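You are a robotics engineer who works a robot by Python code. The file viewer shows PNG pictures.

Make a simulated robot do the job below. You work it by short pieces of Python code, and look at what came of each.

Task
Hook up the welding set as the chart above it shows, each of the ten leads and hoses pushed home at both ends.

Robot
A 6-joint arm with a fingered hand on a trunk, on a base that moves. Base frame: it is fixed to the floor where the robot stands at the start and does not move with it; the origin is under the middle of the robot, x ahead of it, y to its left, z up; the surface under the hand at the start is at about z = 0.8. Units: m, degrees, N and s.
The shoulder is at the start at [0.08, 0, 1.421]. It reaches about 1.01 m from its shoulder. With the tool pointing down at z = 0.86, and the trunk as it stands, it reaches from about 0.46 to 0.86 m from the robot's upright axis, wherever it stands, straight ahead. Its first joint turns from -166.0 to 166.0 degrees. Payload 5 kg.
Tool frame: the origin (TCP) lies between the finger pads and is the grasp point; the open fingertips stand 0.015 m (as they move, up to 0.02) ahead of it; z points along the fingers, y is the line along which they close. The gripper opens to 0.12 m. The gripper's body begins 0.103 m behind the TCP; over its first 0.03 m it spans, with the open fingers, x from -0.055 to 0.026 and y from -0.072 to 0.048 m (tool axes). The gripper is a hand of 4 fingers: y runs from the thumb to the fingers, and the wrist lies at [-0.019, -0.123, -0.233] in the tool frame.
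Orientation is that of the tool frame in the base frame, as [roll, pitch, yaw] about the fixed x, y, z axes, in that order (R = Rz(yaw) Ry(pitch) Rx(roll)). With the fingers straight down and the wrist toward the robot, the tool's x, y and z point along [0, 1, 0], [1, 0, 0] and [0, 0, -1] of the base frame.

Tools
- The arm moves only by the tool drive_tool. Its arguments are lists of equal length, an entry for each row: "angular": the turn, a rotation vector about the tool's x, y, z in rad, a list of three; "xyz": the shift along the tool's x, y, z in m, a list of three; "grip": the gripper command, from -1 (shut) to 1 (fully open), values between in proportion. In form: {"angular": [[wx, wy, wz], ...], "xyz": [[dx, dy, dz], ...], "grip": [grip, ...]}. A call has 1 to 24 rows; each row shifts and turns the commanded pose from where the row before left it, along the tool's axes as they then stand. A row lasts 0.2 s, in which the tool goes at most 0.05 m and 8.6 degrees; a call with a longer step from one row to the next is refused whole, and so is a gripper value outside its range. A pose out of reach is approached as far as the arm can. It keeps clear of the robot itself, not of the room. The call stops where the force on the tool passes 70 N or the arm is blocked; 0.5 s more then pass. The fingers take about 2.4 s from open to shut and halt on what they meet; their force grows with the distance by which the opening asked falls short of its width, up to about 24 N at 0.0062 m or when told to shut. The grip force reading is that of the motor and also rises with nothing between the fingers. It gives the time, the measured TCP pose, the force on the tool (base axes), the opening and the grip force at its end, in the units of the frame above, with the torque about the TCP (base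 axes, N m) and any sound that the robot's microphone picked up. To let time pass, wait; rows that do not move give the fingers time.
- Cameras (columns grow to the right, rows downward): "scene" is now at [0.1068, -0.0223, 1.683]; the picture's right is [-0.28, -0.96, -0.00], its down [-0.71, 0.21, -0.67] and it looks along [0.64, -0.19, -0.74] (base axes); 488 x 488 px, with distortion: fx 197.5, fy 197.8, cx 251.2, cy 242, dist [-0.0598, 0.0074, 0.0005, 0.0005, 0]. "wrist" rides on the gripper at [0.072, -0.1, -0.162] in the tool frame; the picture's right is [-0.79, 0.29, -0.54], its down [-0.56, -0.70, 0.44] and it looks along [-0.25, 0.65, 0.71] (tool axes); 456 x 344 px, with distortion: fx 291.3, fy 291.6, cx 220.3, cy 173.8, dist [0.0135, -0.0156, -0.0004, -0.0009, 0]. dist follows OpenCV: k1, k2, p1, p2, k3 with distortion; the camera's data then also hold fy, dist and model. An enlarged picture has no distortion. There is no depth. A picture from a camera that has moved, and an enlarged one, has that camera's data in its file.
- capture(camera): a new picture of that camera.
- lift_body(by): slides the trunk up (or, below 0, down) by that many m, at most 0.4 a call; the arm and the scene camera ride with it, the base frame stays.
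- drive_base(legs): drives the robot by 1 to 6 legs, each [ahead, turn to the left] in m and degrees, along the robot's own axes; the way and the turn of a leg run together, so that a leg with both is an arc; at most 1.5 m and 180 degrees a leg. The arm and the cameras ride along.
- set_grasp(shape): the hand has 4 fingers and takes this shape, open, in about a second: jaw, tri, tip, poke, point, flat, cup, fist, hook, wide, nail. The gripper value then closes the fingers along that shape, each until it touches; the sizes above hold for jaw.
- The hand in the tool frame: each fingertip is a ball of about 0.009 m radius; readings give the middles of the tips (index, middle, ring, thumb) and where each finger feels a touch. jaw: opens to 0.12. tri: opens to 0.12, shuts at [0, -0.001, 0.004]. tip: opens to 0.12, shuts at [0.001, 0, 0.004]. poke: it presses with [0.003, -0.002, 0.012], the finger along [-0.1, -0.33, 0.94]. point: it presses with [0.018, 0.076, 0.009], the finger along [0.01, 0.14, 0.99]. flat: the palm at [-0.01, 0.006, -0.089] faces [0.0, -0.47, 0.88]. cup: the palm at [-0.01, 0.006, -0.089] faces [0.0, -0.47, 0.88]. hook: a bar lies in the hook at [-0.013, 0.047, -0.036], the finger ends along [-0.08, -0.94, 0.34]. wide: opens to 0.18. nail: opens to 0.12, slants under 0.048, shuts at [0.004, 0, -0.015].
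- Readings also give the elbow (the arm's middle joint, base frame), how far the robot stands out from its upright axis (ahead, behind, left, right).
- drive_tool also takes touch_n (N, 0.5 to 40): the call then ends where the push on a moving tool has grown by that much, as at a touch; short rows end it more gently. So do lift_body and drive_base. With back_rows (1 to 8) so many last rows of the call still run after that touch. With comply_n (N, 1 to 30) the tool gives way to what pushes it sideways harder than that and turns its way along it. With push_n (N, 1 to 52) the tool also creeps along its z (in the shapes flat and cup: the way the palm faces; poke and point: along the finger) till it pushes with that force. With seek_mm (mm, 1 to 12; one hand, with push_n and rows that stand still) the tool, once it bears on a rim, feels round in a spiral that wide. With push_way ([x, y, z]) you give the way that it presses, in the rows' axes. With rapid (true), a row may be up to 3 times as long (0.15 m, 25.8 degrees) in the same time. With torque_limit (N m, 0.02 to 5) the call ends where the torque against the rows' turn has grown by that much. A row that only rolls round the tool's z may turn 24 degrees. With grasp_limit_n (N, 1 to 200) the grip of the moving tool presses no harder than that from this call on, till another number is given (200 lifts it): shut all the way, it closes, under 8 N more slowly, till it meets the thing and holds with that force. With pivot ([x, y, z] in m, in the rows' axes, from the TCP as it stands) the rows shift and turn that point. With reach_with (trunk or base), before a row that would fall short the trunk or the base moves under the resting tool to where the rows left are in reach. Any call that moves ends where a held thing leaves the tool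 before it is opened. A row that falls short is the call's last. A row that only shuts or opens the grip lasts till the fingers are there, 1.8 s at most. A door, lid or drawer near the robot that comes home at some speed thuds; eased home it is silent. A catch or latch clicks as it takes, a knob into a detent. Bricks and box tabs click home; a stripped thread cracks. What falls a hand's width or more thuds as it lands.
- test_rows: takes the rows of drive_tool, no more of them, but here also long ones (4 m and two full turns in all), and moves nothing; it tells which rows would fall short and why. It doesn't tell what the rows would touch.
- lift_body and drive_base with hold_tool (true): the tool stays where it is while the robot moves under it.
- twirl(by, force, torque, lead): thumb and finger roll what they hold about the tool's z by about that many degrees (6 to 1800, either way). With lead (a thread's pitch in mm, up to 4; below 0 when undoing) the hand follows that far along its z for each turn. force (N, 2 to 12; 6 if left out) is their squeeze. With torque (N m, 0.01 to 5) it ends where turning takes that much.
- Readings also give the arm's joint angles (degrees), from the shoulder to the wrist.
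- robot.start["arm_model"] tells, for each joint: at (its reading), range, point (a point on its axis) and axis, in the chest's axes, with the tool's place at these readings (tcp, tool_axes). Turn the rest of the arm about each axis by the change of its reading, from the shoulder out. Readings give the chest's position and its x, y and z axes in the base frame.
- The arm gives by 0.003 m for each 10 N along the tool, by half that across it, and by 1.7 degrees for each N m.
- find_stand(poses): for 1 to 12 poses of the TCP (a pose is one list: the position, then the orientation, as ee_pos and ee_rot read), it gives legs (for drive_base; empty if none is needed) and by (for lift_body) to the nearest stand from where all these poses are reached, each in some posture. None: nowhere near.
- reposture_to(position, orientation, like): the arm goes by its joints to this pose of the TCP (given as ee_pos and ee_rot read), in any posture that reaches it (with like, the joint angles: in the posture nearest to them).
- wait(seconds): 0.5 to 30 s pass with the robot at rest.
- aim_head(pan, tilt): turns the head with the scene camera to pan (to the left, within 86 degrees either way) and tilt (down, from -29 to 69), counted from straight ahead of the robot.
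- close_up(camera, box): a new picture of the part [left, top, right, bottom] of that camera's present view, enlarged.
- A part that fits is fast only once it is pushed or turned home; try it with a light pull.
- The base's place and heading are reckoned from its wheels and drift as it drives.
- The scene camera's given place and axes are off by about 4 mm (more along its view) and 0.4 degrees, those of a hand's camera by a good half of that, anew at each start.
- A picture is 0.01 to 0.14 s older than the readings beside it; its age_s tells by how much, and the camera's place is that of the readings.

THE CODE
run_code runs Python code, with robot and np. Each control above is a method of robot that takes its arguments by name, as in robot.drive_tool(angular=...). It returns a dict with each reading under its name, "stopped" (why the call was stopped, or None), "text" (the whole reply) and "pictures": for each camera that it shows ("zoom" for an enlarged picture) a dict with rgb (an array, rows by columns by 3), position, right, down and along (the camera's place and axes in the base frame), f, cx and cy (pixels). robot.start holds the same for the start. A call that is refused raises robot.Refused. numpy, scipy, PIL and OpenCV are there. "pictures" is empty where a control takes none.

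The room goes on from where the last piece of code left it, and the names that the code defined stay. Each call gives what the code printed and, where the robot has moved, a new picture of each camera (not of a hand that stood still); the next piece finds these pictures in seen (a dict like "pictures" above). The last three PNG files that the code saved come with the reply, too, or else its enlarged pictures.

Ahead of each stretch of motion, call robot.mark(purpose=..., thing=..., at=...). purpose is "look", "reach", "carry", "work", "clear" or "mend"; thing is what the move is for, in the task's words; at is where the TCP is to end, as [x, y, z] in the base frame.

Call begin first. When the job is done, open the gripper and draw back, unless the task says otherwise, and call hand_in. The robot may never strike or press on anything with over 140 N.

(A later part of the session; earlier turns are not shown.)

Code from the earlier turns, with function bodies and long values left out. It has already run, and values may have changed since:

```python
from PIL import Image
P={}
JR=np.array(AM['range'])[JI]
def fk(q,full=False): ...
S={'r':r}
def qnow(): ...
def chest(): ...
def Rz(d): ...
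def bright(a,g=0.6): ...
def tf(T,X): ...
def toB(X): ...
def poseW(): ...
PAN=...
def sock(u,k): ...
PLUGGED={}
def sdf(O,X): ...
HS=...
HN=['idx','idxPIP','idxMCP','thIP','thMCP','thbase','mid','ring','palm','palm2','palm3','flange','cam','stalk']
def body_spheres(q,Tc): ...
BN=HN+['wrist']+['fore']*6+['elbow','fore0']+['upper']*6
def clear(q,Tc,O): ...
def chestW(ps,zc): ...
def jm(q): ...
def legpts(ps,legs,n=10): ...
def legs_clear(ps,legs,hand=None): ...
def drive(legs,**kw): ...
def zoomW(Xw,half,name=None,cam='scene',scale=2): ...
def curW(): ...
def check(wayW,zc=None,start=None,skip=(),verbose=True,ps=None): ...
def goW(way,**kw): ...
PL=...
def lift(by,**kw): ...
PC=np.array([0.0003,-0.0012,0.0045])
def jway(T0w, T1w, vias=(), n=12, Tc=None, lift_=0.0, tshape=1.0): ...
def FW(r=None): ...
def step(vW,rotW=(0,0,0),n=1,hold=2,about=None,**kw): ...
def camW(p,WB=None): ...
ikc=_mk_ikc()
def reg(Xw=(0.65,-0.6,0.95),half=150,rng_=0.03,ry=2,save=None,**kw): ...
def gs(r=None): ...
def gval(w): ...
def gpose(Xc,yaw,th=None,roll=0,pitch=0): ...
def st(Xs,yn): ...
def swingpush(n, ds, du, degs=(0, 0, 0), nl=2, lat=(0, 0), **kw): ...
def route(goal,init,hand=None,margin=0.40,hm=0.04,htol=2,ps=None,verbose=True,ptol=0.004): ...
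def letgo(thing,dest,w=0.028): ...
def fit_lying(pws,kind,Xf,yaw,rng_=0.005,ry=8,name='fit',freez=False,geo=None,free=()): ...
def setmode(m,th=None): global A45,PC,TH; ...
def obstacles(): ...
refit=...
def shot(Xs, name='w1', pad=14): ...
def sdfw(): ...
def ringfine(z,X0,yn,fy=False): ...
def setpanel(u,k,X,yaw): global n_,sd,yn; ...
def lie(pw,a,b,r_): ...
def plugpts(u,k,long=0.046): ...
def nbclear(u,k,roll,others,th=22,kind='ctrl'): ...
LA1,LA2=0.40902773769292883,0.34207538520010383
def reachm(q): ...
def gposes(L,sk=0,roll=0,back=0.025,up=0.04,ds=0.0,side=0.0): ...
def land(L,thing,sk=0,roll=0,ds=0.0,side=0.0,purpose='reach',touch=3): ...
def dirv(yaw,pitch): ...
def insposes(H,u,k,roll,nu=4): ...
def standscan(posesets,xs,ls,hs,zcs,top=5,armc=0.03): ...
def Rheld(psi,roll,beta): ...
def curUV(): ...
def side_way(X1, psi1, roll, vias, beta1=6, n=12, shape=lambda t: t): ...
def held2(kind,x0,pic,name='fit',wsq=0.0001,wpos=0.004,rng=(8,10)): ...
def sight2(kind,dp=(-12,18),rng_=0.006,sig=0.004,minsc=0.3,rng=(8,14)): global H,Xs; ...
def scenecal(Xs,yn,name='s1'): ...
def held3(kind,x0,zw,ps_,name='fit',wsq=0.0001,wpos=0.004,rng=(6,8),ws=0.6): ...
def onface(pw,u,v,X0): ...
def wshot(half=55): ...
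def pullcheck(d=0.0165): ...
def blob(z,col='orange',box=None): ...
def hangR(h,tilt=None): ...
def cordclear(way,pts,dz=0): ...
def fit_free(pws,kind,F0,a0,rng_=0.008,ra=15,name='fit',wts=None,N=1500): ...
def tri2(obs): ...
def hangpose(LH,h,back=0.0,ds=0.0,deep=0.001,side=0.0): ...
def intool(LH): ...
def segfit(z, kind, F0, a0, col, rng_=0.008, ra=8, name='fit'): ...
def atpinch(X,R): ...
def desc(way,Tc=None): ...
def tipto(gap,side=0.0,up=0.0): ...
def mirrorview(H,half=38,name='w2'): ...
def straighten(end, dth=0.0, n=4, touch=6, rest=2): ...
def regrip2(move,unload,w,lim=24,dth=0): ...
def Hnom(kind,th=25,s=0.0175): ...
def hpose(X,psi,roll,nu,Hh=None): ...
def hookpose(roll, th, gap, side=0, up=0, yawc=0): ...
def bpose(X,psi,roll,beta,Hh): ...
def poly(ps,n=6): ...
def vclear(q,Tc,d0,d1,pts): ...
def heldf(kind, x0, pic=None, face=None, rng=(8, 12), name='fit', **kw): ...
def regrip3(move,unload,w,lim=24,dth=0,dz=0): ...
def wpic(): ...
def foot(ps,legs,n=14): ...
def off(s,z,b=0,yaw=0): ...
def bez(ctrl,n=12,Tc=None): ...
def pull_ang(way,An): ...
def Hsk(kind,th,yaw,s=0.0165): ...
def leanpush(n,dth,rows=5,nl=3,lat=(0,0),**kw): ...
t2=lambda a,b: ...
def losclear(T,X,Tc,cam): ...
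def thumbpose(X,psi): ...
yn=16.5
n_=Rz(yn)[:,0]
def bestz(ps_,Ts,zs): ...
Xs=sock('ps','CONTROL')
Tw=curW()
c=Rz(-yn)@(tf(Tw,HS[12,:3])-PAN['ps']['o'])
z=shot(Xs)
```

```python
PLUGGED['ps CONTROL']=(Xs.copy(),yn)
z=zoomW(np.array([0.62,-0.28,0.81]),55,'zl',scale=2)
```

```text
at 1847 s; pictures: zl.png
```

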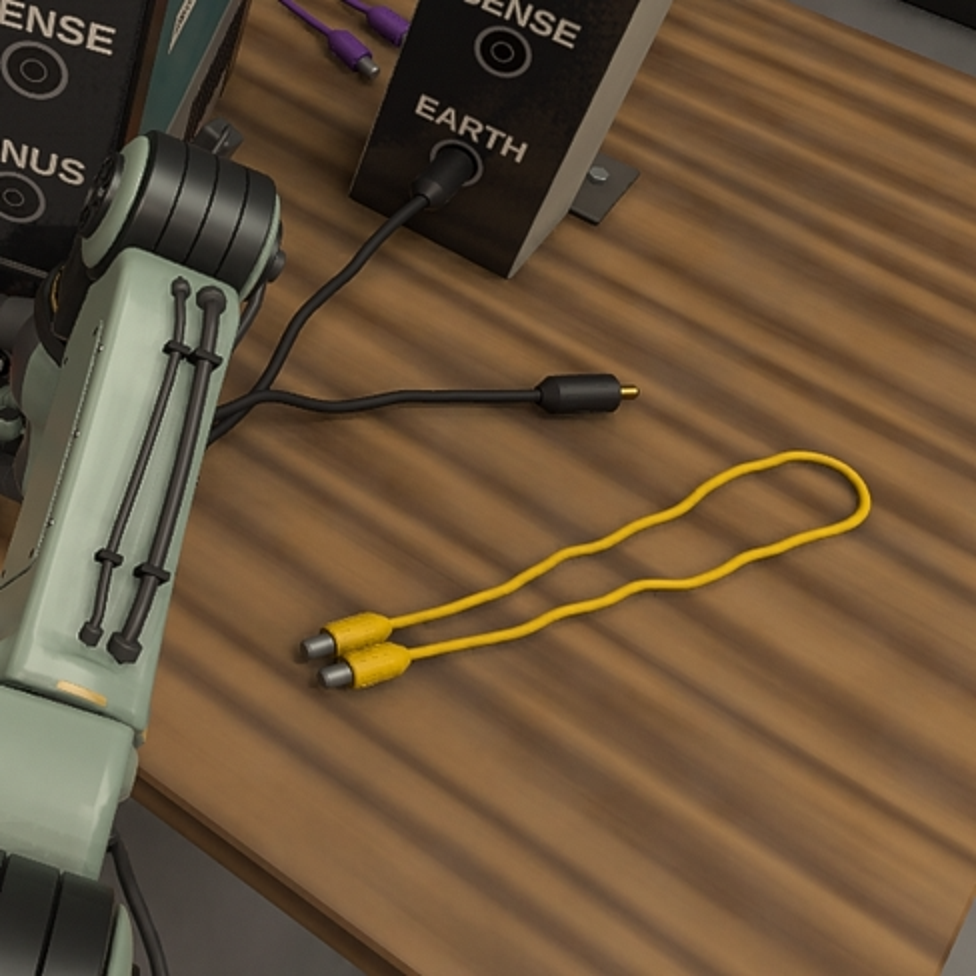

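```python
z=zoomW(np.array([0.505,-0.267,0.812]),20,'zb',scale=0); LB=fit_lying([camW(z)],'power',[0.4945,-0.257,0.81],137,rng_=0.012,ry=10)
print(HN, HS); print({k:v for k,v in obstacles().items()}); print(PAN, PL)
```

```text
lying F [ 0.4988 -0.2531  0.8125] yaw 135.7 shift [ 4.3  3.9 -1.3] score 0.68
['idx', 'idxPIP', 'idxMCP', 'thIP', 'thMCP', 'thbase', 'mid', 'ring', 'palm', 'palm2', 'palm3', 'flange', 'cam', 'stalk'] [[ 0.003  0.043 -0.02   0.011]
 [ 0.006  0.055 -0.045  0.012]
 [ 0.012  0.035 -0.085  0.017]
 [ 0.002 -0.039 -0.03   0.012]
 [ 0.005 -0.047 -0.07   0.018]
 [ 0.005 -0.04  -0.11   0.024]
 [-0.014  0.03  -0.04   0.012]
 [-0.036  0.028 -0.05   0.012]
 [-0.015  0.01  -0.1    0.04 ]
 [-0.04   0.02  -0.09   0.02 ]
 [-0.015 -0.03  -0.125  0.042]
 [-0.019 -0.08  -0.177  0.047]
 [ 0.074 -0.105 -0.167  0.019]
 [ 0.03  -0.09  -0.17   0.015]]
{'table': {'c': array([ 0.45  , -0.745 ,  0.7802]), 'h': array([0.45  , 0.745 , 0.0202]), 'yaw': 0.0}, 'ps': {'c': array([ 0.6189, -0.6854,  0.98  ]), 'h': array([0.195 , 0.15  , 0.1795]), 'yaw': 16.5}, 'psh': {'c': array([ 0.6189, -0.6854,  1.0052]), 'h': array([0.085 , 0.01  , 0.2047]), 'yaw': 16.5}, 'wf': {'c': array([ 0.6598, -1.0504,  0.914 ]), 'h': array([0.189 , 0.135 , 0.1135]), 'yaw': -9.7}, 'wfh': {'c': array([ 0.6589, -1.0502,  0.9387]), 'h': array([0.085 , 0.01  , 0.1382]), 'yaw': -9.7}, 'gp': {'c': array([ 0.395 , -1.211 ,  0.9155]), 'h': array([0.045, 0.059, 0.115]), 'yaw': 0.0}, 'bp': {'c': array([ 0.3895, -0.407 ,  0.9655]), 'h': array([0.0445, 0.059 , 0.165 ]), 'yaw': 0.0}, 'chart': {'c': array([ 0.3725, -1.09  ,  1.3125]), 'h': array([0.0125, 0.26  , 0.1775]), 'yaw': 0.0}, 'post': {'c': array([ 0.355 , -1.345 ,  1.1353]), 'h': array([0.015 , 0.015 , 0.3347]), 'yaw': 0.0}, 'spipe': {'c': array([ 0.1875, -0.409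 ,  0.8327]), 'h': array([0.1575, 0.011 , 0.0323]), 'yaw': 0.0}, 'cpipe': {'c': array([ 0.19  , -1.21  ,  0.8902]), 'h': array([0.16  , 0.01  , 0.0897]), 'yaw': 0.0}, 'pillar': {'c': array([-0.57, -1.95,  1.5 ]), 'h': array([0.43, 0.35, 1.5 ]), 'yaw': 0.0}, 'legFR': {'c': array([ 0.83  , -0.0675,  0.38  ]), 'h': array([0.03  , 0.0325, 0.38  ]), 'yaw': 0.0}, 'legFL': {'c': array([ 0.83  , -1.4225,  0.38  ]), 'h': array([0.03  , 0.0325, 0.38  ]), 'yaw': 0.0}, 'plug bp EARTH': {'c': array([ 0.4621, -0.4045,  0.8684]), 'h': array([0.0275, 0.011 , 0.011 ]), 'yaw': 0.0}, 'plug ps RETURN': {'c': array([ 0.8251, -0.6231,  0.8588]), 'h': array([0.0275, 0.011 , 0.011 ]), 'yaw': 16.5}, 'plug wf OUT': {'c': array([ 0.8876, -1.0029,  0.8581]), 'h': array([0.0275, 0.011 , 0.011 ]), 'yaw': -9.7}, 'plug gp PEDAL': {'c': array([ 0.4672, -1.2156,  0.8607]), 'h': array([0.0275, 0.011 , 0.011 ]), 'yaw': -0.55}, 'plug wf REMOTE': {'c': array([ 0.8597, -1.171 ,  0.8583]), 'h': array([0.0275, 0.011 , 0.011 ]), 'yaw': -9.7}, 'plug wf POWER': {'c': array([ 0.888 , -1.0003,  0.9483]), 'h': array([0.0275, 0.011 , 0.011 ]), 'yaw': -9.7}, 'plug ps PLUS': {'c': array([ 0.86  , -0.7195,  0.9891]), 'h': array([0.0275, 0.011 , 0.011 ]), 'yaw': 16.5}, 'plug ps FLOW': {'c': array([ 0.8613, -0.7142,  0.857 ]), 'h': array([0.0275, 0.011 , 0.011 ]), 'yaw': 16.5}, 'plug wf IN': {'c': array([ 0.8751, -1.0867,  0.8579]), 'h': array([0.0275, 0.011 , 0.011 ]), 'yaw': -9.7}, 'plug ps FEEDER': {'c': array([ 0.8601, -0.715 ,  1.0728]), 'h': array([0.0275, 0.011 , 0.011 ]), 'yaw': 16.5}, 'plug wf CONTROL': {'c': array([ 0.8777, -1.0832,  0.9498]), 'h': array([0.0275, 0.011 , 0.011 ]), 'yaw': -9.7}, 'plug ps COOLER': {'c': array([ 0.8329, -0.6204,  0.9884]), 'h': array([0.0275, 0.011 , 0.011 ]), 'yaw': 16.5}, 'plug ps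 CONTROL': {'c': array([ 0.8045, -0.5232,  0.8583]), 'h': array([0.0275, 0.011 , 0.011 ]), 'yaw': 16.5}, 'floor': {'c': array([ 0.5, -0.5, -0.5]), 'h': array([3.5, 3.5, 0.5]), 'yaw': 0.0}, 'crossR': {'c': array([ 0.455 , -1.4225,  0.175 ]), 'h': array([0.405 , 0.0325, 0.075 ]), 'yaw': 0.0}}
{'ps': {'o': array([ 0.8059, -0.63  ,  0.8005]), 'yaw': 16.5}, 'wf': {'o': array([ 0.8461, -1.0822,  0.8005]), 'yaw': -9.7}, 'bp': {'o': array([ 0.4346, -0.4045,  0.8005]), 'yaw': 0.0}, 'gp': {'o': array([ 0.4397, -1.2154,  0.8005]), 'yaw': -0.55}} {'power': {'r': 0.012, 'body': 0.038, 'cone': 0.008, 'pin': 0.015, 'pr': 0.0042}, 'ctrl': {'r': 0.0097, 'body': 0.027, 'cone': 0.008, 'pin': 0.015, 'pr': 0.0055}, 'hose': {'r': 0.008, 'body': 0.0245, 'cone': 0.008, 'pin': 0.015, 'pr': 0.003}}
at 1847 s; pictures: fit.png
```

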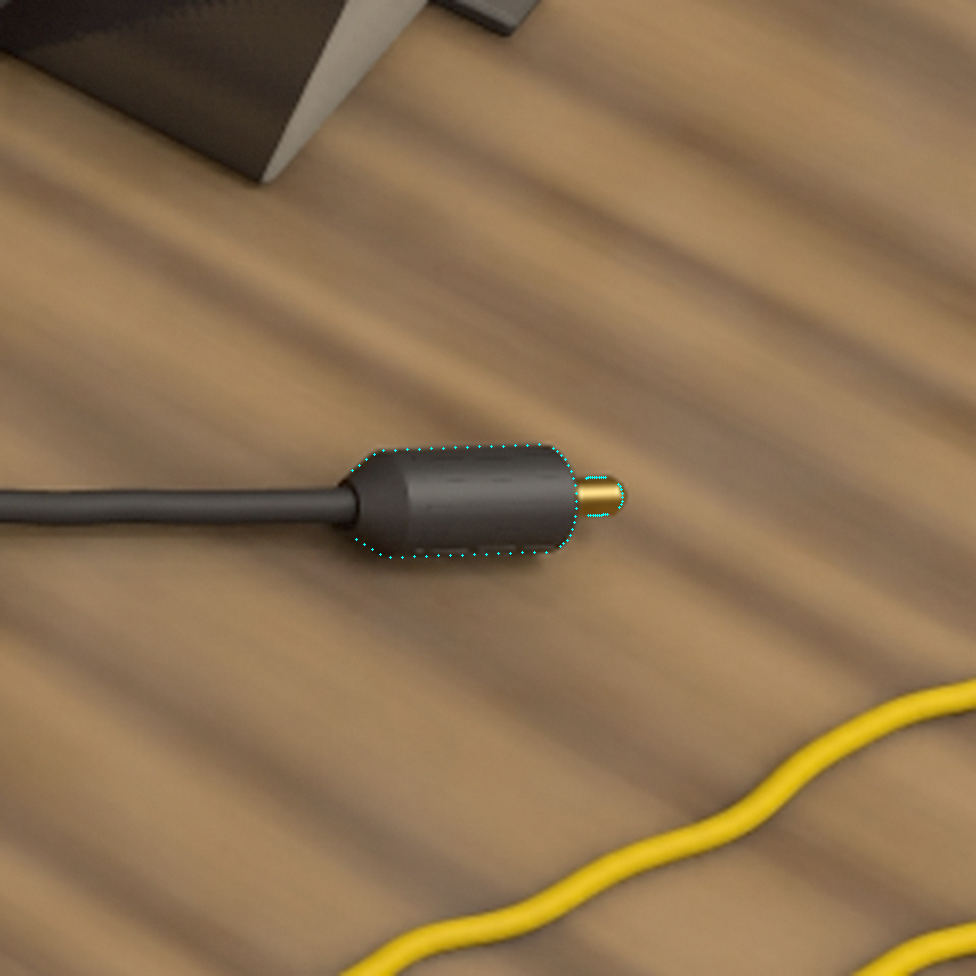

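```python
print(BN)
O=obstacles(); th0=TH
for th in (18,22,26,30):
    setmode('nail',th)
    for sk in (0,6,12):
        G,Tp=gposes(LB,sk); X=np.vstack([tf(G,HS[:,:3]),tf(G,np.array([[-0.019,-0.123,-0.233]]))]); Rr=np.r_[HS[:,3],0.06]
        D=sdf({k:O[k] for k in ('bp','plug bp EARTH','ps','table')},X)-Rr
        print(th,sk,'cam',X[12].round(3),'wrist',X[-1].round(3),[( (HN+['wrist'])[D[i].argmin()],round(D[i].min()*1000)) for i in range(4)])
setmode('nail',th0)
```

```text
['idx', 'idxPIP', 'idxMCP', 'thIP', 'thMCP', 'thbase', 'mid', 'ring', 'palm', 'palm2', 'palm3', 'flange', 'cam', 'stalk', 'wrist', 'fore', 'fore', 'fore', 'fore', 'fore', 'fore', 'elbow', 'fore0', 'upper', 'upper', 'upper', 'upper', 'upper', 'upper']
18 0 cam [ 0.431 -0.332  0.977] wrist [ 0.496 -0.421  1.011] [('cam', -3), ('flange', 36), ('wrist', 78), ('idx', 4)]
18 6 cam [ 0.438 -0.341  0.977] wrist [ 0.512 -0.423  1.011] [('cam', -11), ('flange', 40), ('wrist', 72), ('idx', 4)]
18 12 cam [ 0.446 -0.349  0.977] wrist [ 0.528 -0.423  1.011] [('cam', -7), ('flange', 46), ('wrist', 68), ('idx', 4)]
22 0 cam [ 0.439 -0.34   0.978] wrist [ 0.506 -0.431  1.004] [('cam', -10), ('flange', 33), ('wrist', 66), ('idx', 4)]
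22 6 cam [ 0.447 -0.348  0.978] wrist [ 0.523 -0.431  1.004] [('cam', -6), ('flange', 38), ('wrist', 61), ('idx', 4)]
22 12 cam [ 0.455 -0.355  0.978] wrist [ 0.54  -0.43   1.004] [('cam', 2), ('flange', 45), ('wrist', 58), ('idx', 4)]
26 0 cam [ 0.448 -0.349  0.978] wrist [ 0.516 -0.44   0.997] [('cam', -5), ('flange', 30), ('wrist', 55), ('idx', 3)]
26 6 cam [ 0.456 -0.356  0.978] wrist [ 0.533 -0.439  0.997] [('cam', 3), ('flange', 37), ('wrist', 50), ('idx', 3)]
26 12 cam [ 0.465 -0.362  0.978] wrist [ 0.551 -0.437  0.997] [('cam', 12), ('flange', 45), ('wrist', 48), ('idx', 3)]
30 0 cam [ 0.456 -0.357  0.978] wrist [ 0.525 -0.449  0.988] [('cam', 3), ('flange', 28), ('wrist', 43), ('idx', 3)]
30 6 cam [ 0.465 -0.363  0.978] wrist [ 0.543 -0.447  0.988] [('cam', 12), ('flange', 37), ('wrist', 40), ('idx', 3)]
30 12 cam [ 0.475 -0.368  0.978] wrist [ 0.561 -0.444  0.988] [('cam', 22), ('flange', 46), ('wrist', 38), ('idx', 3)]
at 1847 s; pictures: none, as the robot has not moved
```

```python
for th,sk,ro in ((24,6,6),(26,6,6),(26,3,7),(24,9,6)):
    setmode('nail',th); G,Tp=gposes(LB,sk,ro); X=np.vstack([tf(G,HS[:,:3]),tf(G,np.array([[-0.019,-0.123,-0.233]]))]); Rr=np.r_[HS[:,3],0.06]
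    D=sdf({k:O[k] for k in ('bp','plug bp EARTH','ps','table')},X)-Rr
    print(th,sk,ro,'cam',X[12].round(3),'wrist',X[-1].round(3),[( (HN+['wrist'])[D[i].argmin()],round(D[i].min()*1000)) for i in range(4)])
for ro in (0,20,45,58,72,90,103): print(ro,nbclear('ps','MINUS',ro,[('ps','COOLER'),('ps','CONTROL'),('ps','RETURN')],th=26,kind='power'))
setmode('nail',th0)
```

```text
24 6 6 cam [ 0.463 -0.338  0.99 ] wrist [ 0.541 -0.419  1.014] [('cam', 11), ('flange', 52), ('wrist', 67), ('idx', 1)]
26 6 6 cam [ 0.467 -0.341  0.99 ] wrist [ 0.546 -0.424  1.011] [('cam', 15), ('flange', 51), ('wrist', 62), ('idx', 1)]
26 3 7 cam [ 0.466 -0.336  0.992] wrist [ 0.54  -0.422  1.013] [('cam', 15), ('flange', 50), ('wrist', 65), ('idx', 0)]
24 9 6 cam [ 0.466 -0.341  0.99 ] wrist [ 0.548 -0.418  1.014] [('cam', 14), ('flange', 56), ('wrist', 66), ('idx', 1)]
0 {}
20 {}
45 {}
58 {}
72 {}
90 {}
103 {}
at 1847 s; pictures: none, as the robot has not moved
```

```python
setmode('nail',26); GB,TpB=gposes(LB,6,6); Hn=Hnom('power',26,0.027)
for ro in (0,30,60):
    print('roll',ro); ins=insposes(Hn,'ps','MINUS',ro,nu=3); print([round(float((tf(T,HS[12,:3])-sock('ps','MINUS'))@n_),3) for T in ins])
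    standscan([TpB,GB]+ins[:1]+ins[1:],np.arange(1.22,1.42,0.04),np.arange(-0.6,0.1,0.08),[-160],[1.25,1.335,1.43,1.52],top=4)
setmode('nail',th0); print(poseW(),qnow())
```

```text
roll 0
[0.111, 0.059, 0.03]
roll 30
[0.111, 0.059, 0.03]
roll 60
[0.111, 0.059, 0.03]
[   1.4197   -0.1092 -116.6616] [ 40.6  34.9  71.   16.7 -96.2 118.8]
at 1847 s; pictures: none, as the robot has not moved
```

```python
setmode('nail',26)
print('pick'); standscan([TpB,GB],np.arange(1.21,1.42,0.04),np.arange(-0.8,0.3,0.1),[-160],[1.1,1.18,1.25,1.335,1.43,1.52],top=10)
for ro in (0,30,60,90):
    print('roll',ro); ins=insposes(Hn,'ps','MINUS',ro,nu=3)
    standscan(ins,np.arange(1.21,1.52,0.04),np.arange(-0.8,0.1,0.1),[-160],[1.1,1.25,1.335,1.43,1.52],top=3)
setmode('nail',th0)
```

```text
pick
roll 0
m 46 [   1.49   -0.8  -160.      1.52] armclear 0.07 [[47, 16, 85, -11, -57, 58]]
m 40 [   1.45   -0.8  -160.      1.52] armclear 0.07 [[50, 11, 92, -9, -58, 55]]
m 38 [   1.49   -0.7  -160.      1.52] armclear 0.07 [[36, 11, 92, -20, -62, 70]]
roll 30
m 37 [   1.49   -0.8  -160.      1.52] armclear 0.08 [[55, 29, 72, 12, -78, 55]]
m 36 [   1.49   -0.1  -160.      1.52] armclear 0.08 [[-19, 33, 64, -18, -79, 129]]
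m 33 [   1.49   -0.7  -160.      1.52] armclear 0.08 [[46, 21, 84, 8, -81, 64]]
roll 60
m 41 [   1.49   -0.1  -160.      1.52] armclear 0.08 [[-8, 28, 70, 13, -71, 123]]
m 38 [   1.45   -0.1  -160.      1.52] armclear 0.08 [[-10, 22, 79, 12, -74, 126]]
m 37 [   1.49   -0.2  -160.      1.52] armclear 0.08 [[1, 21, 80, 17, -77, 114]]
roll 90
m 48 [   1.45   -0.1  -160.      1.52] armclear 0.13 [[-1, 20, 69, 48, -64, 112]]
m 47 [   1.41   -0.1  -160.      1.52] armclear 0.13 [[-3, 14, 78, 46, -64, 115]]
m 43 [   1.49   -0.2  -160.      1.52] armclear 0.13 [[10, 22, 66, 51, -72, 103]]
at 1847 s; pictures: none, as the robot has not moved
```

```python
print(JR,LA1,LA2)
O=obstacles()
for x,l in ((1.21,-0.3),(1.21,-0.1),(1.21,-0.5),(1.15,0.15),(1.0,0.3),(0.8,0.34),(0.55,0.36)):
    for zc in (1.2,1.335,1.5):
        Tc=chestW(np.array([x,l,-150]),zc); q=ikc(np.linalg.inv(Tc)@GB)
        if q is None: print(x,l,zc,None); continue
        c=clear(q,Tc,O); D=c[3][:,len(HN):]; i,j=np.unravel_index(D.argmin(),D.shape); print(x,l,zc,q.round(0),'jm %.0f reach %.3f'%(jm(q),reachm(q)),list(O)[i],BN[len(HN)+j],D.min().round(3))
```

```text
[[-164.  164.]
 [ -66.  124.]
 [   2.  147.]
 [-164.  164.]
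 [-115.  115.]
 [-172.  172.]] 0.40902773769292883 0.34207538520010383
1.21 -0.3 1.2 [  22.   37.   78.  -44. -117.  126.] jm -2 reach 0.121 table elbow 0.024
1.21 -0.3 1.335 [  22.   34.   61.  -39. -102.  140.] jm 13 reach 0.068 bp wrist 0.042
1.21 -0.3 1.5 None
1.21 -0.1 1.2 [   4.   47.   60.  -40. -122.  147.] jm -7 reach 0.065 bp wrist 0.042
1.21 -0.1 1.335 [   4.   47.   36.  -34. -103.  162.] jm 10 reach 0.016 bp wrist 0.042
1.21 -0.1 1.5 None
1.21 -0.5 1.2 [  41.   38.   77.  -40. -105.  113.] jm 10 reach 0.116 ps fore -0.026
1.21 -0.5 1.335 [ 41.  35.  60. -39. -89. 126.] jm 26 reach 0.064 ps fore -0.03
1.21 -0.5 1.5 None
1.15 0.15 1.2 None
1.15 0.15 1.335 None
1.15 0.15 1.5 None
1.0 0.3 1.2 None
1.0 0.3 1.335 None
1.0 0.3 1.5 None
0.8 0.34 1.2 None
0.8 0.34 1.335 None
0.8 0.34 1.5 None
0.55 0.36 1.2 None
0.55 0.36 1.335 None
0.55 0.36 1.5 None
at 1847 s; pictures: none, as the robot has not moved
```

```python
def score_stand(ps,zc,Ts,O):
    Tc=chestW(np.array(ps,float),zc); Ci=np.linalg.inv(Tc); qs=[ikc(Ci@T) for T in Ts]
    if any(q is None for q in qs): return -99,-1,None
    m=min(min(jm(q),abs(q[4])+5,reachm(q)*1000) for q in qs)
    if m<3: return m,-1,qs
    return m,min(clear(q,Tc,O)[3][:,len(HN):].min() for q in qs),qs
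setmode('nail',26); INS={ro:insposes(Hn,'ps','MINUS',ro,nu=3) for ro in (0,30,60,90)}; setmode('nail',th0)
Tup=GB.copy(); Tup[:3,3]+=[0.02,0,0.04]; res=[]
for x in (1.22,1.25,1.28):
  for l in (-0.4,-0.32,-0.24,-0.16):
    for h in (-120,-150,-180):
      best=max(((min(s[0],s[1]*600),zc,s) for zc in (1.3,1.335,1.37,1.4,1.43) for s in [score_stand((x,l,h),zc,[GB,Tup],O)]),key=lambda t:t[0])
      if best[0]<6: continue
      bi=max(((min(s[0],s[1]*600),zc,ro,s) for ro in INS for zc in (1.45,1.55) for s in [score_stand((x,l,h),zc,INS[ro],O)]),key=lambda t:t[0])
      b0=max(((min(s[0],s[1]*600),zc,ro,s) for ro in (0,) for zc in (1.45,1.55) for s in [score_stand((x,l,h),zc,INS[ro],O)]),key=lambda t:t[0])
      print(x,l,h,'pick',round(best[0]),best[1],best[2][1].round(3),best[2][2][0].round(0),'| ins',round(bi[0]),bi[1:3],bi[3][2][-1].round(0),'| r0',round(b0[0]),b0[1],b0[3][2][0].round(0))
```

```text
1.22 -0.4 -180 pick 13 1.37 0.021 [ -2.  33.  57. -39. -94. 139.] | ins 18 (1.55, 90) [ 17. -12. 104.  53. -97.  86.] | r0 16 1.55 [-59. -23. 118. -49. -97. 139.]
1.22 -0.32 -120 pick 14 1.37 0.024 [ 57.  43.  39. -39. -89. 145.] | ins 21 (1.55, 90) [ 73.  -7.  99.  53. -94.  89.] | r0 18 1.55 [  8. -19. 114. -49. -93. 134.]
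1.22 -0.32 -150 pick 16 1.4 0.033 [ 24.  37.  44. -38. -90. 147.] | ins 23 (1.55, 90) [ 39. -12. 103.  53. -90.  91.] | r0 13 1.55 [ -31.  -17.  114.  -50. -100.  140.]
1.22 -0.32 -180 pick 16 1.43 0.042 [-10.  39.  36. -38. -87. 154.] | ins 22 (1.55, 90) [  1. -14. 105.  53. -84.  96.] | r0 9 1.55 [ -67.  -13.  110.  -50. -105.  143.]
1.22 -0.24 -120 pick 13 1.37 0.042 [ 50.  46.  34. -38. -91. 152.] | ins 25 (1.55, 90) [ 59.  -9. 100.  52. -82.  98.] | r0 12 1.55 [  -1.   -9.  107.  -50. -101.  138.]
1.22 -0.24 -150 pick 13 1.4 0.042 [ 17.  41.  37. -37. -92. 155.] | ins 23 (1.55, 90) [ 23. -12. 104.  52. -78. 101.] | r0 8 1.55 [ -38.   -7.  105.  -50. -106.  143.]
1.22 -0.24 -180 pick 11 1.4 0.042 [-17.  41.  37. -36. -94. 158.] | ins 23 (1.55, 90) [-15. -13. 104.  50. -71. 106.] | r0 6 1.55 [ -72.   -2.  100.  -49. -109.  146.]
1.22 -0.16 -120 pick 7 1.335 0.042 [ 43.  49.  33. -36. -97. 156.] | ins 27 (1.55, 90) [ 45.  -7.  99.  50. -72. 107.] | r0 9 1.55 [  -7.    1.   96.  -50. -105.  142.]
1.22 -0.16 -150 pick 8 1.37 0.042 [ 10.  46.  33. -35. -96. 160.] | ins 25 (1.55, 90) [  8. -10. 101.  48. -66. 111.] | r0 6 1.55 [ -42.    3.   93.  -49. -108.  146.]
1.22 -0.16 -180 pick 6 1.37 0.042 [-24.  48.  29. -34. -97. 164.] | ins 27 (1.55, 90) [-29.  -9. 100.  45. -61. 117.] | r0 5 1.55 [ -75.    9.   87.  -48. -110.  149.]
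1.25 -0.4 -180 pick 12 1.37 0.021 [ -2.  40.  45. -39. -90. 142.] | ins 19 (1.55, 90) [ 15.  -8. 100.  53. -96.  88.] | r0 19 1.55 [-53. -21. 116. -49. -93. 135.]
1.25 -0.32 -120 pick 12 1.3 0.024 [ 57.  47.  42. -39. -94. 140.] | ins 22 (1.55, 90) [ 72.  -3.  95.  53. -93.  90.] | r0 21 1.55 [ 13. -16. 112. -49. -89. 130.]
1.25 -0.32 -150 pick 16 1.37 0.032 [ 24.  43.  38. -38. -90. 147.] | ins 25 (1.55, 90) [ 38.  -8. 100.  53. -90.  92.] | r0 16 1.55 [-26. -15. 112. -49. -96. 136.]
1.25 -0.32 -180 pick 13 1.37 0.042 [ -9.  42.  41. -38. -93. 149.] | ins 24 (1.55, 90) [  1. -10. 101.  53. -84.  96.] | r0 12 1.55 [ -62.  -11.  108.  -50. -101.  139.]
1.25 -0.24 -120 pick 9 1.3 0.042 [ 50.  50.  37. -38. -97. 147.] | ins 28 (1.55, 90) [ 59.  -4.  96.  52. -83.  98.] | r0 15 1.55 [  3.  -7. 105. -50. -97. 135.]
1.25 -0.24 -150 pick 8 1.335 0.042 [ 17.  45.  41. -37. -97. 150.] | ins 26 (1.55, 90) [ 24.  -8. 100.  52. -78. 101.] | r0 11 1.55 [ -33.   -5.  103.  -50. -102.  140.]
1.25 -0.24 -180 pick 8 1.37 0.042 [-16.  48.  28. -36. -92. 158.] | ins 25 (1.55, 90) [-14.  -9. 100.  50. -73. 106.] | r0 9 1.55 [ -68.   -1.   98.  -50. -105.  143.]
1.28 -0.4 -180 pick 12 1.335 0.02 [ -2.  46.  39. -39. -90. 142.] | ins 21 (1.55, 0) [-40.  -7. 109. -44. -94. 116.] | r0 21 1.55 [-47. -18. 114. -49. -89. 130.]
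1.28 -0.32 -150 pick 11 1.3 0.032 [ 25.  48.  41. -39. -95. 142.] | ins 26 (1.55, 90) [ 37.  -4.  96.  53. -89.  93.] | r0 18 1.55 [-21. -13. 110. -49. -93. 132.]
1.28 -0.32 -180 pick 12 1.335 0.042 [ -9.  48.  34. -38. -92. 149.] | ins 27 (1.55, 90) [  1.  -6.  97.  53. -84.  97.] | r0 15 1.55 [-57.  -9. 106. -50. -97. 136.]
1.28 -0.24 -150 pick 8 1.3 0.042 [ 18.  52.  32. -37. -96. 150.] | ins 29 (1.55, 90) [ 24.  -4.  96.  52. -79. 101.] | r0 14 1.55 [-29.  -3. 101. -50. -99. 137.]
1.28 -0.24 -180 pick 6 1.3 0.042 [-16.  52.  33. -37. -99. 153.] | ins 28 (1.55, 90) [-13.  -5.  96.  51. -74. 105.] | r0 12 1.55 [ -64.    1.   96.  -50. -102.  140.]
at 1847 s; pictures: none, as the robot has not moved
```

```python
psB=np.array([1.25,-0.32,-148.]); ps0=poseW(); z0=S['r']['chest position'][2]
Lg=route(psB,[[0.27,-28]],htol=5,ptol=0.008); psB=legpts(ps0,Lg,1)[-1]
Tw=curW(); zt=Tw[:3,2]
T1=Tw.copy(); T1[:3,3]+=-zt*0.03+n_*0.008
T2=Tw.copy(); T2[:3,3]+=-zt*0.06+n_*0.035+[0,0,0.015]
setmode('nail',26)
for X,psi in (((0.70,-0.17,0.90),160),((0.66,-0.16,0.9),155),((0.72,-0.2,0.9),165)):
    Tm=gpose(X,psi,roll=15); qm=ikc(np.linalg.inv(chestW(psB,z0))@Tm); Tm0=S['WB']@chest()@fk(qm)
    print(qm.round(0),Tm0[:3,3]); way=[T1,T2]+jway(T2,Tm0,n=6); check(way,skip=('plug ps CONTROL',))
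    X_,R_=body_spheres(qm,chestW(np.array([0,0,0.]),z0)); print(legs_clear(ps0,Lg,(X_,R_)))
setmode('nail',th0)
```

```text
[[0.267, -26.4]] end [   1.25    -0.312 -143.062] floor/hand clear [0.35 1.  ]
[  49.   10.  116.  -27. -105.   98.] [ 0.8601 -0.2322  0.8844]
joint margin 3 [  47.   21.  105.   -0. -112.  110.] clear 0.011 ('ps', 'thIP') max step 5 end q [  49.   10.  116.  -27. -105.   98.]
(np.float64(0.3501052119737273), np.float64(0.08051310653719669))
[  48.   17.  107.  -29. -105.  103.] [ 0.8195 -0.2408  0.8843]
joint margin 3 [  46.   23.  101.   -1. -112.  113.] clear 0.011 ('ps', 'thIP') max step 4 end q [  48.   17.  107.  -29. -105.  103.]
(np.float64(0.3501052119737273), np.float64(0.08051260987546628))
[  47.    6.  121.  -26. -106.   95.] [ 0.8917 -0.2503  0.8844]
joint margin 3 [  46.   20.  107.    1. -112.  109.] clear 0.011 ('ps', 'thIP') max step 4 end q [  47.    6.  121.  -26. -106.   95.]
(np.float64(0.3501052119737273), np.float64(0.08051399945615346))
at 1847 s; pictures: none, as the robot has not moved
```

```python
Ci=np.linalg.inv(S['WB']@chest()); q0=qnow(); q1_=ikc(Ci@T1); q2_=ikc(Ci@T2); print(q0.round(0),q1_.round(0),q2_.round(0))
qm=np.array([47,20,103,-25,-100,110.])
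way=[T1]+bez([q1_,q2_+(q2_-q1_)*0.8,qm],8); check(way,skip=('plug ps CONTROL',)); 
for T in way: print(T[:3,3].round(3),tf(T,HS[12,:3]).round(3))
X_,R_=body_spheres(qm,chestW(np.array([0,0,0.]),z0)); print(legs_clear(ps0,Lg,(X_,R_))); print((chestW(psB,z0)@fk(qm))[:3,3])
```

```text
[ 41.  35.  71.  17. -96. 119.] [  43.   33.   78.   17. -101.  118.] [  45.   29.   90.   18. -110.  119.]
joint margin 6 [  46.   26.   95.    8. -109.  117.] clear 0.011 ('ps', 'thIP') max step 4 end q [  47.   20.  103.  -25. -100.  110.]
[ 0.807 -0.512  0.866] [ 0.741 -0.429  1.048]
[ 0.816 -0.497  0.878] [ 0.751 -0.415  1.061]
[ 0.821 -0.478  0.886] [ 0.761 -0.399  1.072]
[ 0.821 -0.455  0.889] [ 0.771 -0.384  1.081]
[ 0.818 -0.429  0.89 ] [ 0.779 -0.368  1.088]
[ 0.811 -0.399  0.89 ] [ 0.786 -0.352  1.094]
[ 0.8   -0.364  0.89 ] [ 0.793 -0.336  1.099]
[ 0.789 -0.323  0.892] [ 0.8   -0.322  1.103]
[ 0.778 -0.277  0.9  ] [ 0.806 -0.31   1.107]
(np.float64(0.3501052119737273), np.float64(0.09135557834499387))
[ 0.6022 -0.1748  0.9007]
at 1847 s; pictures: none, as the robot has not moved
```

```python
step(-n_*0.002,n=1,hold=0)
letgo('white lead',way[-1][:3,3],w=0.029)
r=goW(way[:2],vmax=0.02,quiet=True); print(r['stopped']); FW(r)
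S['grip']=gval(0.038)
r=goW(way[2:],vmax=0.045,quiet=True); print(r['stopped'],qnow().round(0)); FW(r)
z=zoomW(np.array([0.88,-0.6,0.9]),45,'zw')
```

```text
None 1846.9 TCP W [ 0.7978 -0.5399  0.8492] {}
  F W [-0.5  1.7  2.7] T W [0.029 0.012 0.02 ] tips [0.0057, 0.0129, -0.0153] [0.0017, -0.0177, -0.018]
None
  F W [ 0.1 -0.1 -0.3] T W [-0.027  0.016 -0.03 ] tips [0.0036, 0.0254, -0.0139] [0.0032, -0.0252, -0.0173]
None [  47.   20.  103.  -24. -100.  109.]
  F W [ 0.2 -0.4  0.4] T W [ 0.014 -0.001  0.03 ] tips [0.0032, 0.0291, -0.0152] [0.0033, -0.0297, -0.0174]
at 1852 s; pictures: scene, wrist, zw.png
```

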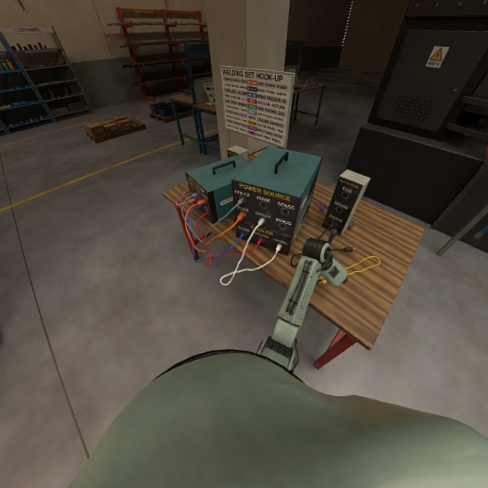

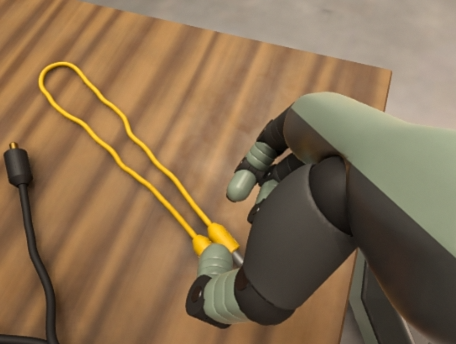

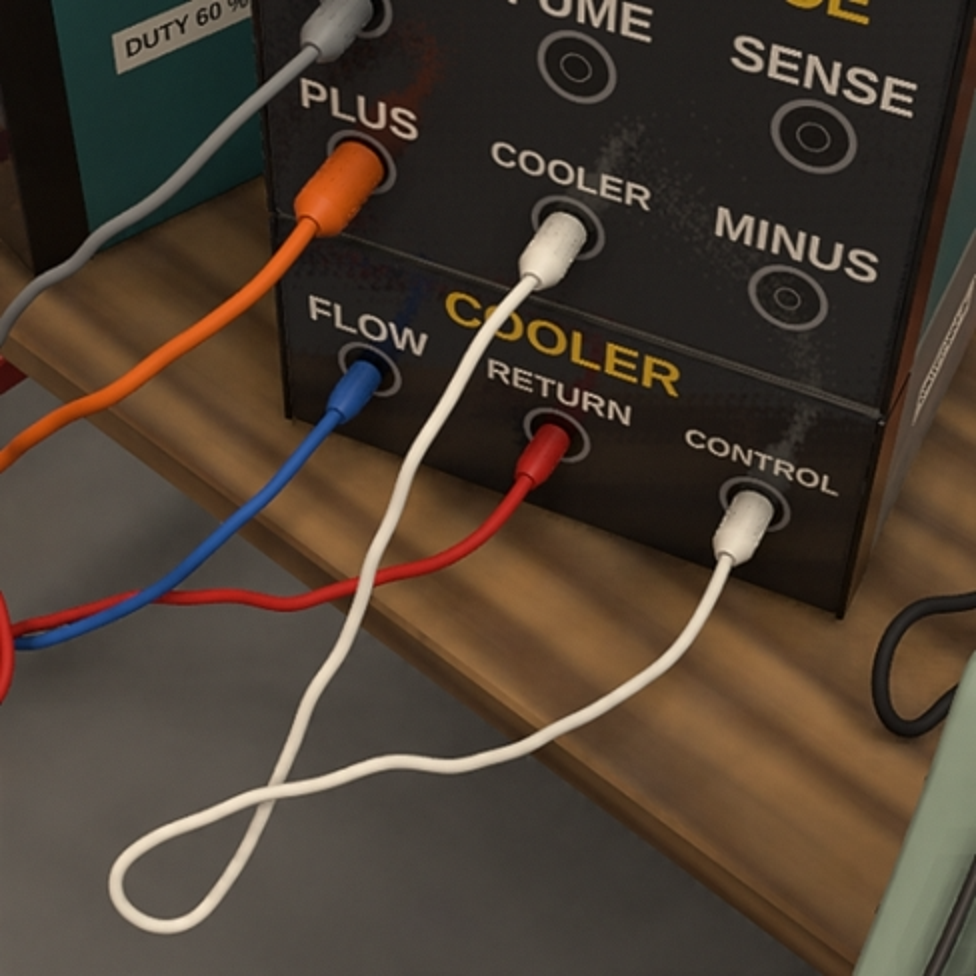

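```python
pzw=camW(P['zw'])
robot.mark(purpose='reach',thing='black lead free plug',at=toB(GB[:3,3]).tolist())
drive(Lg); lift(0.035); reg(np.array([0.7,-0.55,0.95]),half=110,rng_=0.05,ry=3,save='reg'); print(poseW())
```

```text
stopped: None | time_s: 1854.1 | ee_pos: [1.2313, 0.4103, 0.9023] | force: [0.3, 0.0, 0.2] | robot x, y, heading: [1.6436, -0.1106, 177.5]
  W [   1.2522   -0.3129 -142.0616]
stopped: None | time_s: 1855.2 | ee_pos: [1.2339, 0.4112, 0.9378] | chest position: [1.6459, -0.1101, 1.3702]
register [-0.0003 -0.0093 -0.2381] score 0.604
  at [   1.2521   -0.3226 -142.3997]
[   1.2521   -0.3226 -142.3997]
at 1855 s; pictures: scene, wrist, reg.png
```

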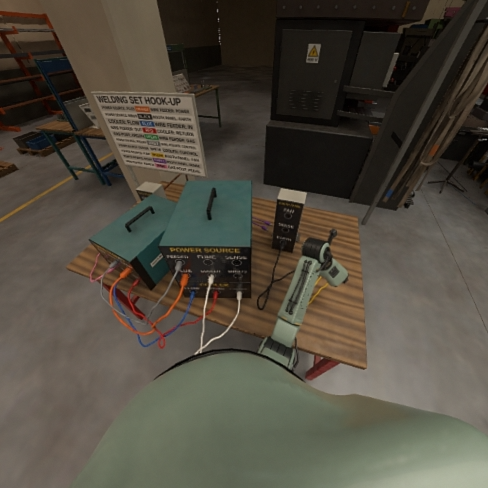

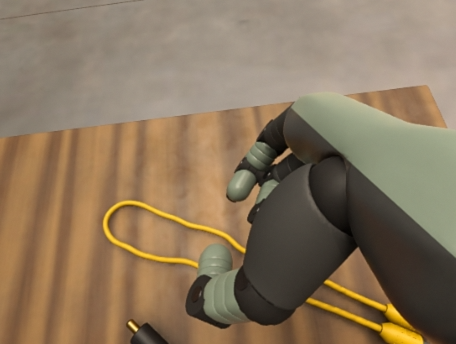

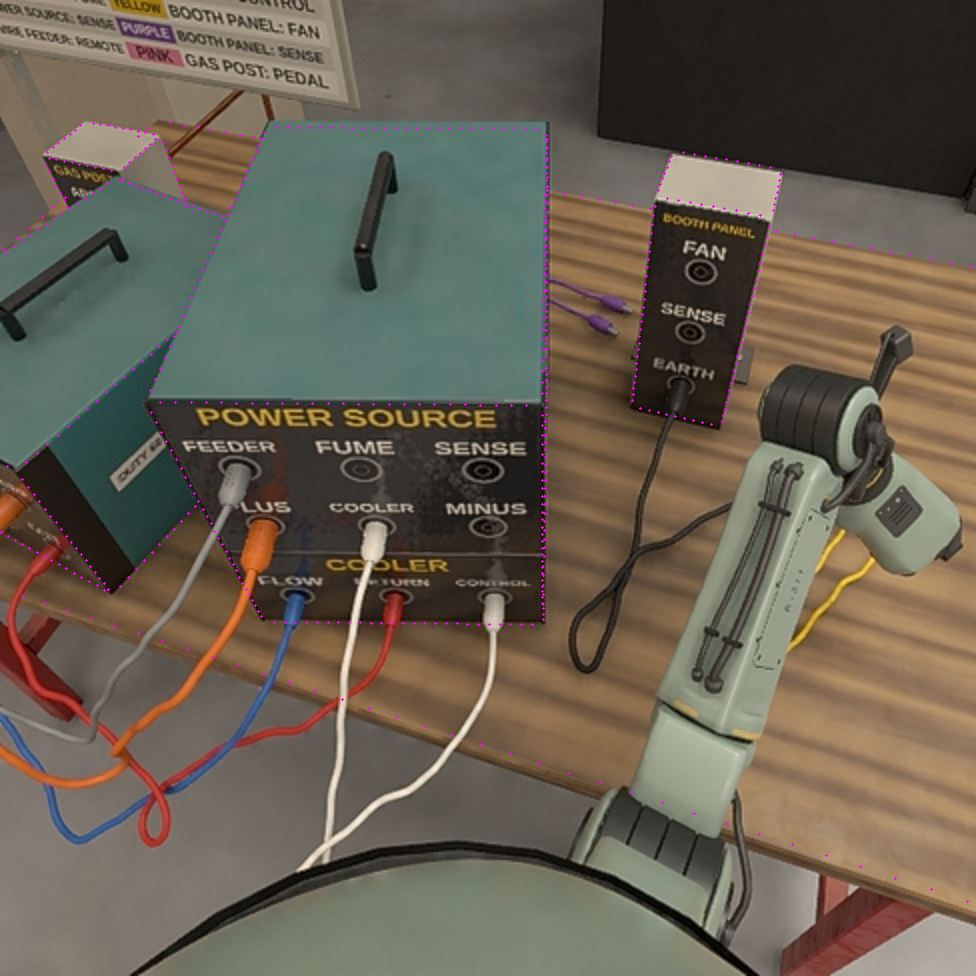

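```python
setmode('nail',26); GB,TpB=gposes(LB,6,6,back=0.025,up=0.04)
way=jway(curW(),TpB,n=8); ck=check(way); check([GB],start=TpB)
if ck and ck[0]>5 and ck[1]>0.012:
    S['grip']=gval(0.039); r=goW(way,vmax=0.035,quiet=True); print(r['stopped'],r['time_s']); FW(r); LB=refit(LB,half=60,rng_=0.01)
```

```text
joint margin 13 [  40.   27.   86.  -31. -102.  122.] clear 0.018 ('ps', 'fore') max step 9 end q [ 31.  40.  52. -39. -98. 142.]
joint margin 18 [ 33.  46.  32. -38. -87. 148.] clear 0.001 ('table', 'idx') max step 7 end q [ 33.  46.  32. -38. -87. 148.]
None 1856.7
  F W [0.2 0.3 0.2] T W [-0.022 -0.005 -0.02 ] tips [0.0032, 0.0291, -0.0152] [0.0033, -0.0297, -0.0174]
lying F [ 0.5031 -0.257   0.8125] yaw 134.2 shift [ 4.3 -3.9 -1.5] score 0.80
at 1857 s; pictures: scene, wrist, fit.png
```

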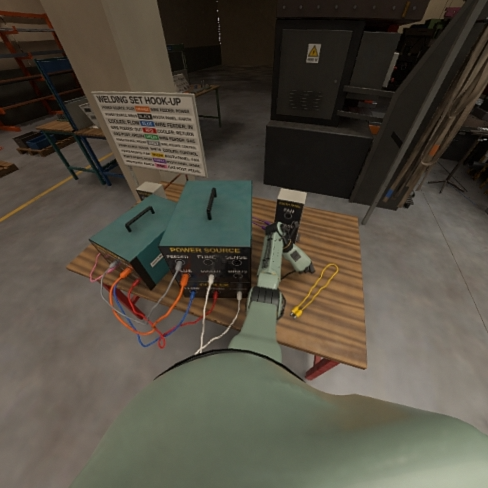

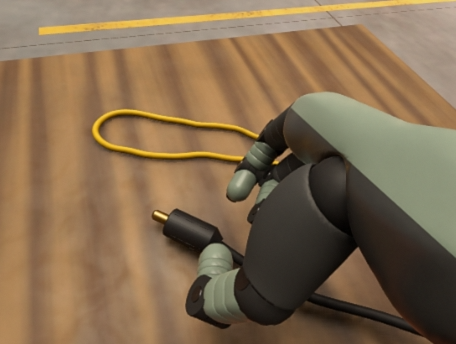

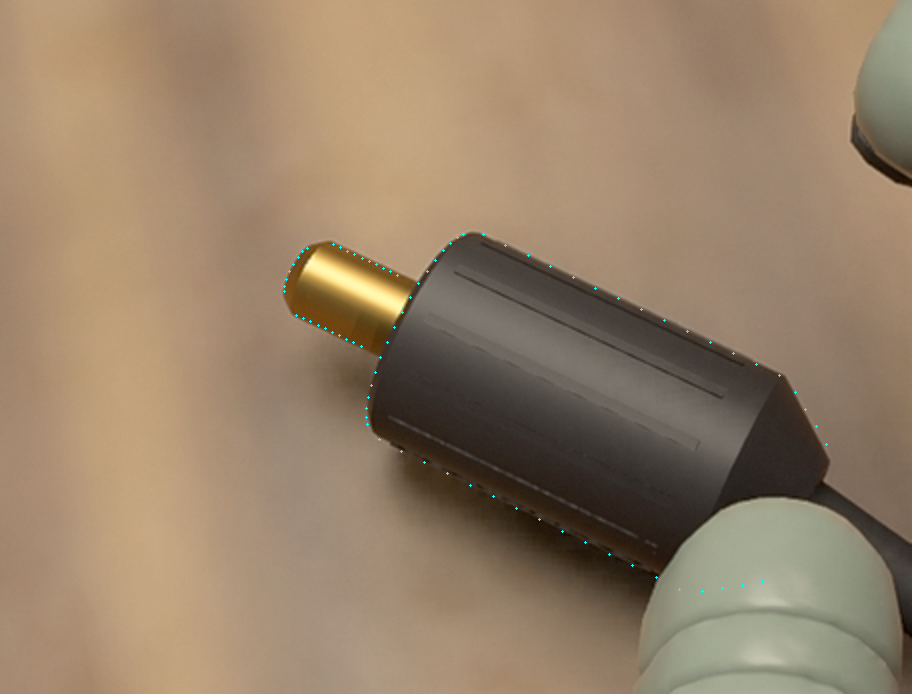

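```python
G,_=gposes(LB,6,6); print((sdf({'bp':obstacles()['bp']},tf(G,HS[12:13,:3]))-0.019))
G=land(LB,'black lead free plug',sk=6,roll=6,ds=-0.001); FW(S['r']); z=zoomW(tf(curW(),HS[12,:3]),25,'zc')
```

```text
[[0.0165]]
down: stopped in row 4: th Pc err mm [-3.4  1.5  1. ] z 0.8146 touch [[-0.0044, 0.0338, -0.0081], None, None, None] [[0.0026, 0.0303, -0.0145], [-0.0109, -0.0041, -0.0552], [-0.0324, -0.0085, -0.066], [0.0033, -0.0297, -0.0174]] [ 32.  46.  33. -38. -88. 149.]
  F W [-0.8  0.6  1.9] T W [ 0.052 -0.061 -0.01 ] tips [0.0026, 0.0303, -0.0145] [0.0033, -0.0297, -0.0174]
at 1859 s; pictures: scene, wrist, zc.png
```

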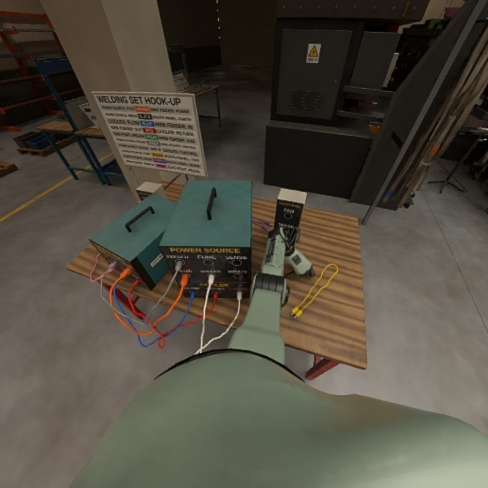

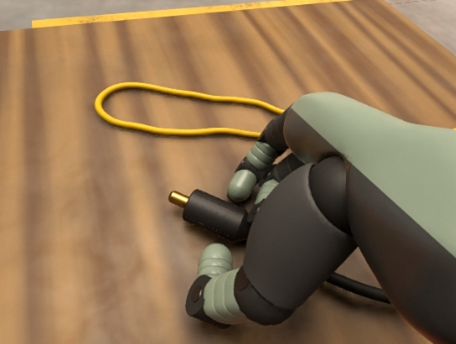

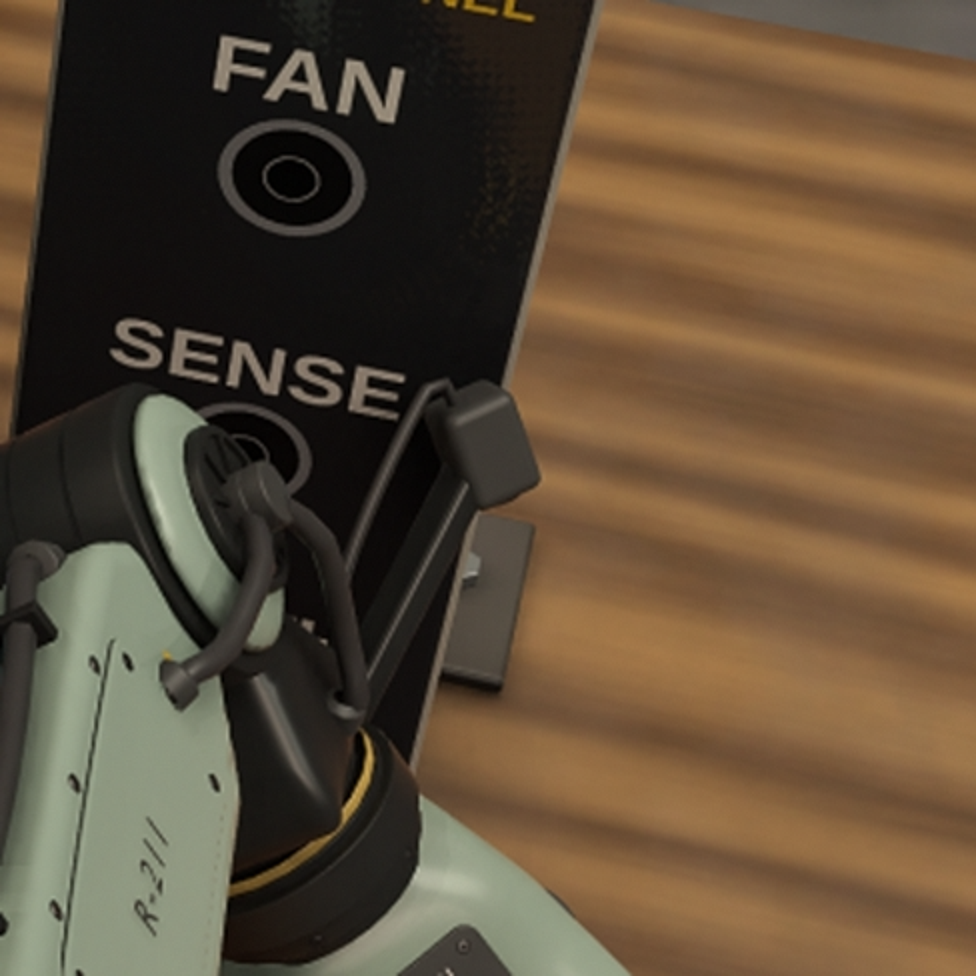

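```python
LB2=refit(LB,half=60,rng_=0.004,ry=5); Tw=curW(); ft=np.array(S['r']['fingertips'])
for nm,p in (('idx',ft[0]),('thumb',ft[3]),('PC',PC)): print(nm,(Rz(-LB2['yaw'])@(tf(Tw,p)-LB2['F'])*1000).round(1))
```

```text
lying F [ 0.5027 -0.2558  0.8125] yaw 134.8 shift [-0.4  1.3  0.6] score 0.81
idx [-27.  -28.6  -2.4]
thumb [-33.6  30.3   7.1]
PC [-29.6   2.2   2.7]
at 1859 s; pictures: fit.png
```

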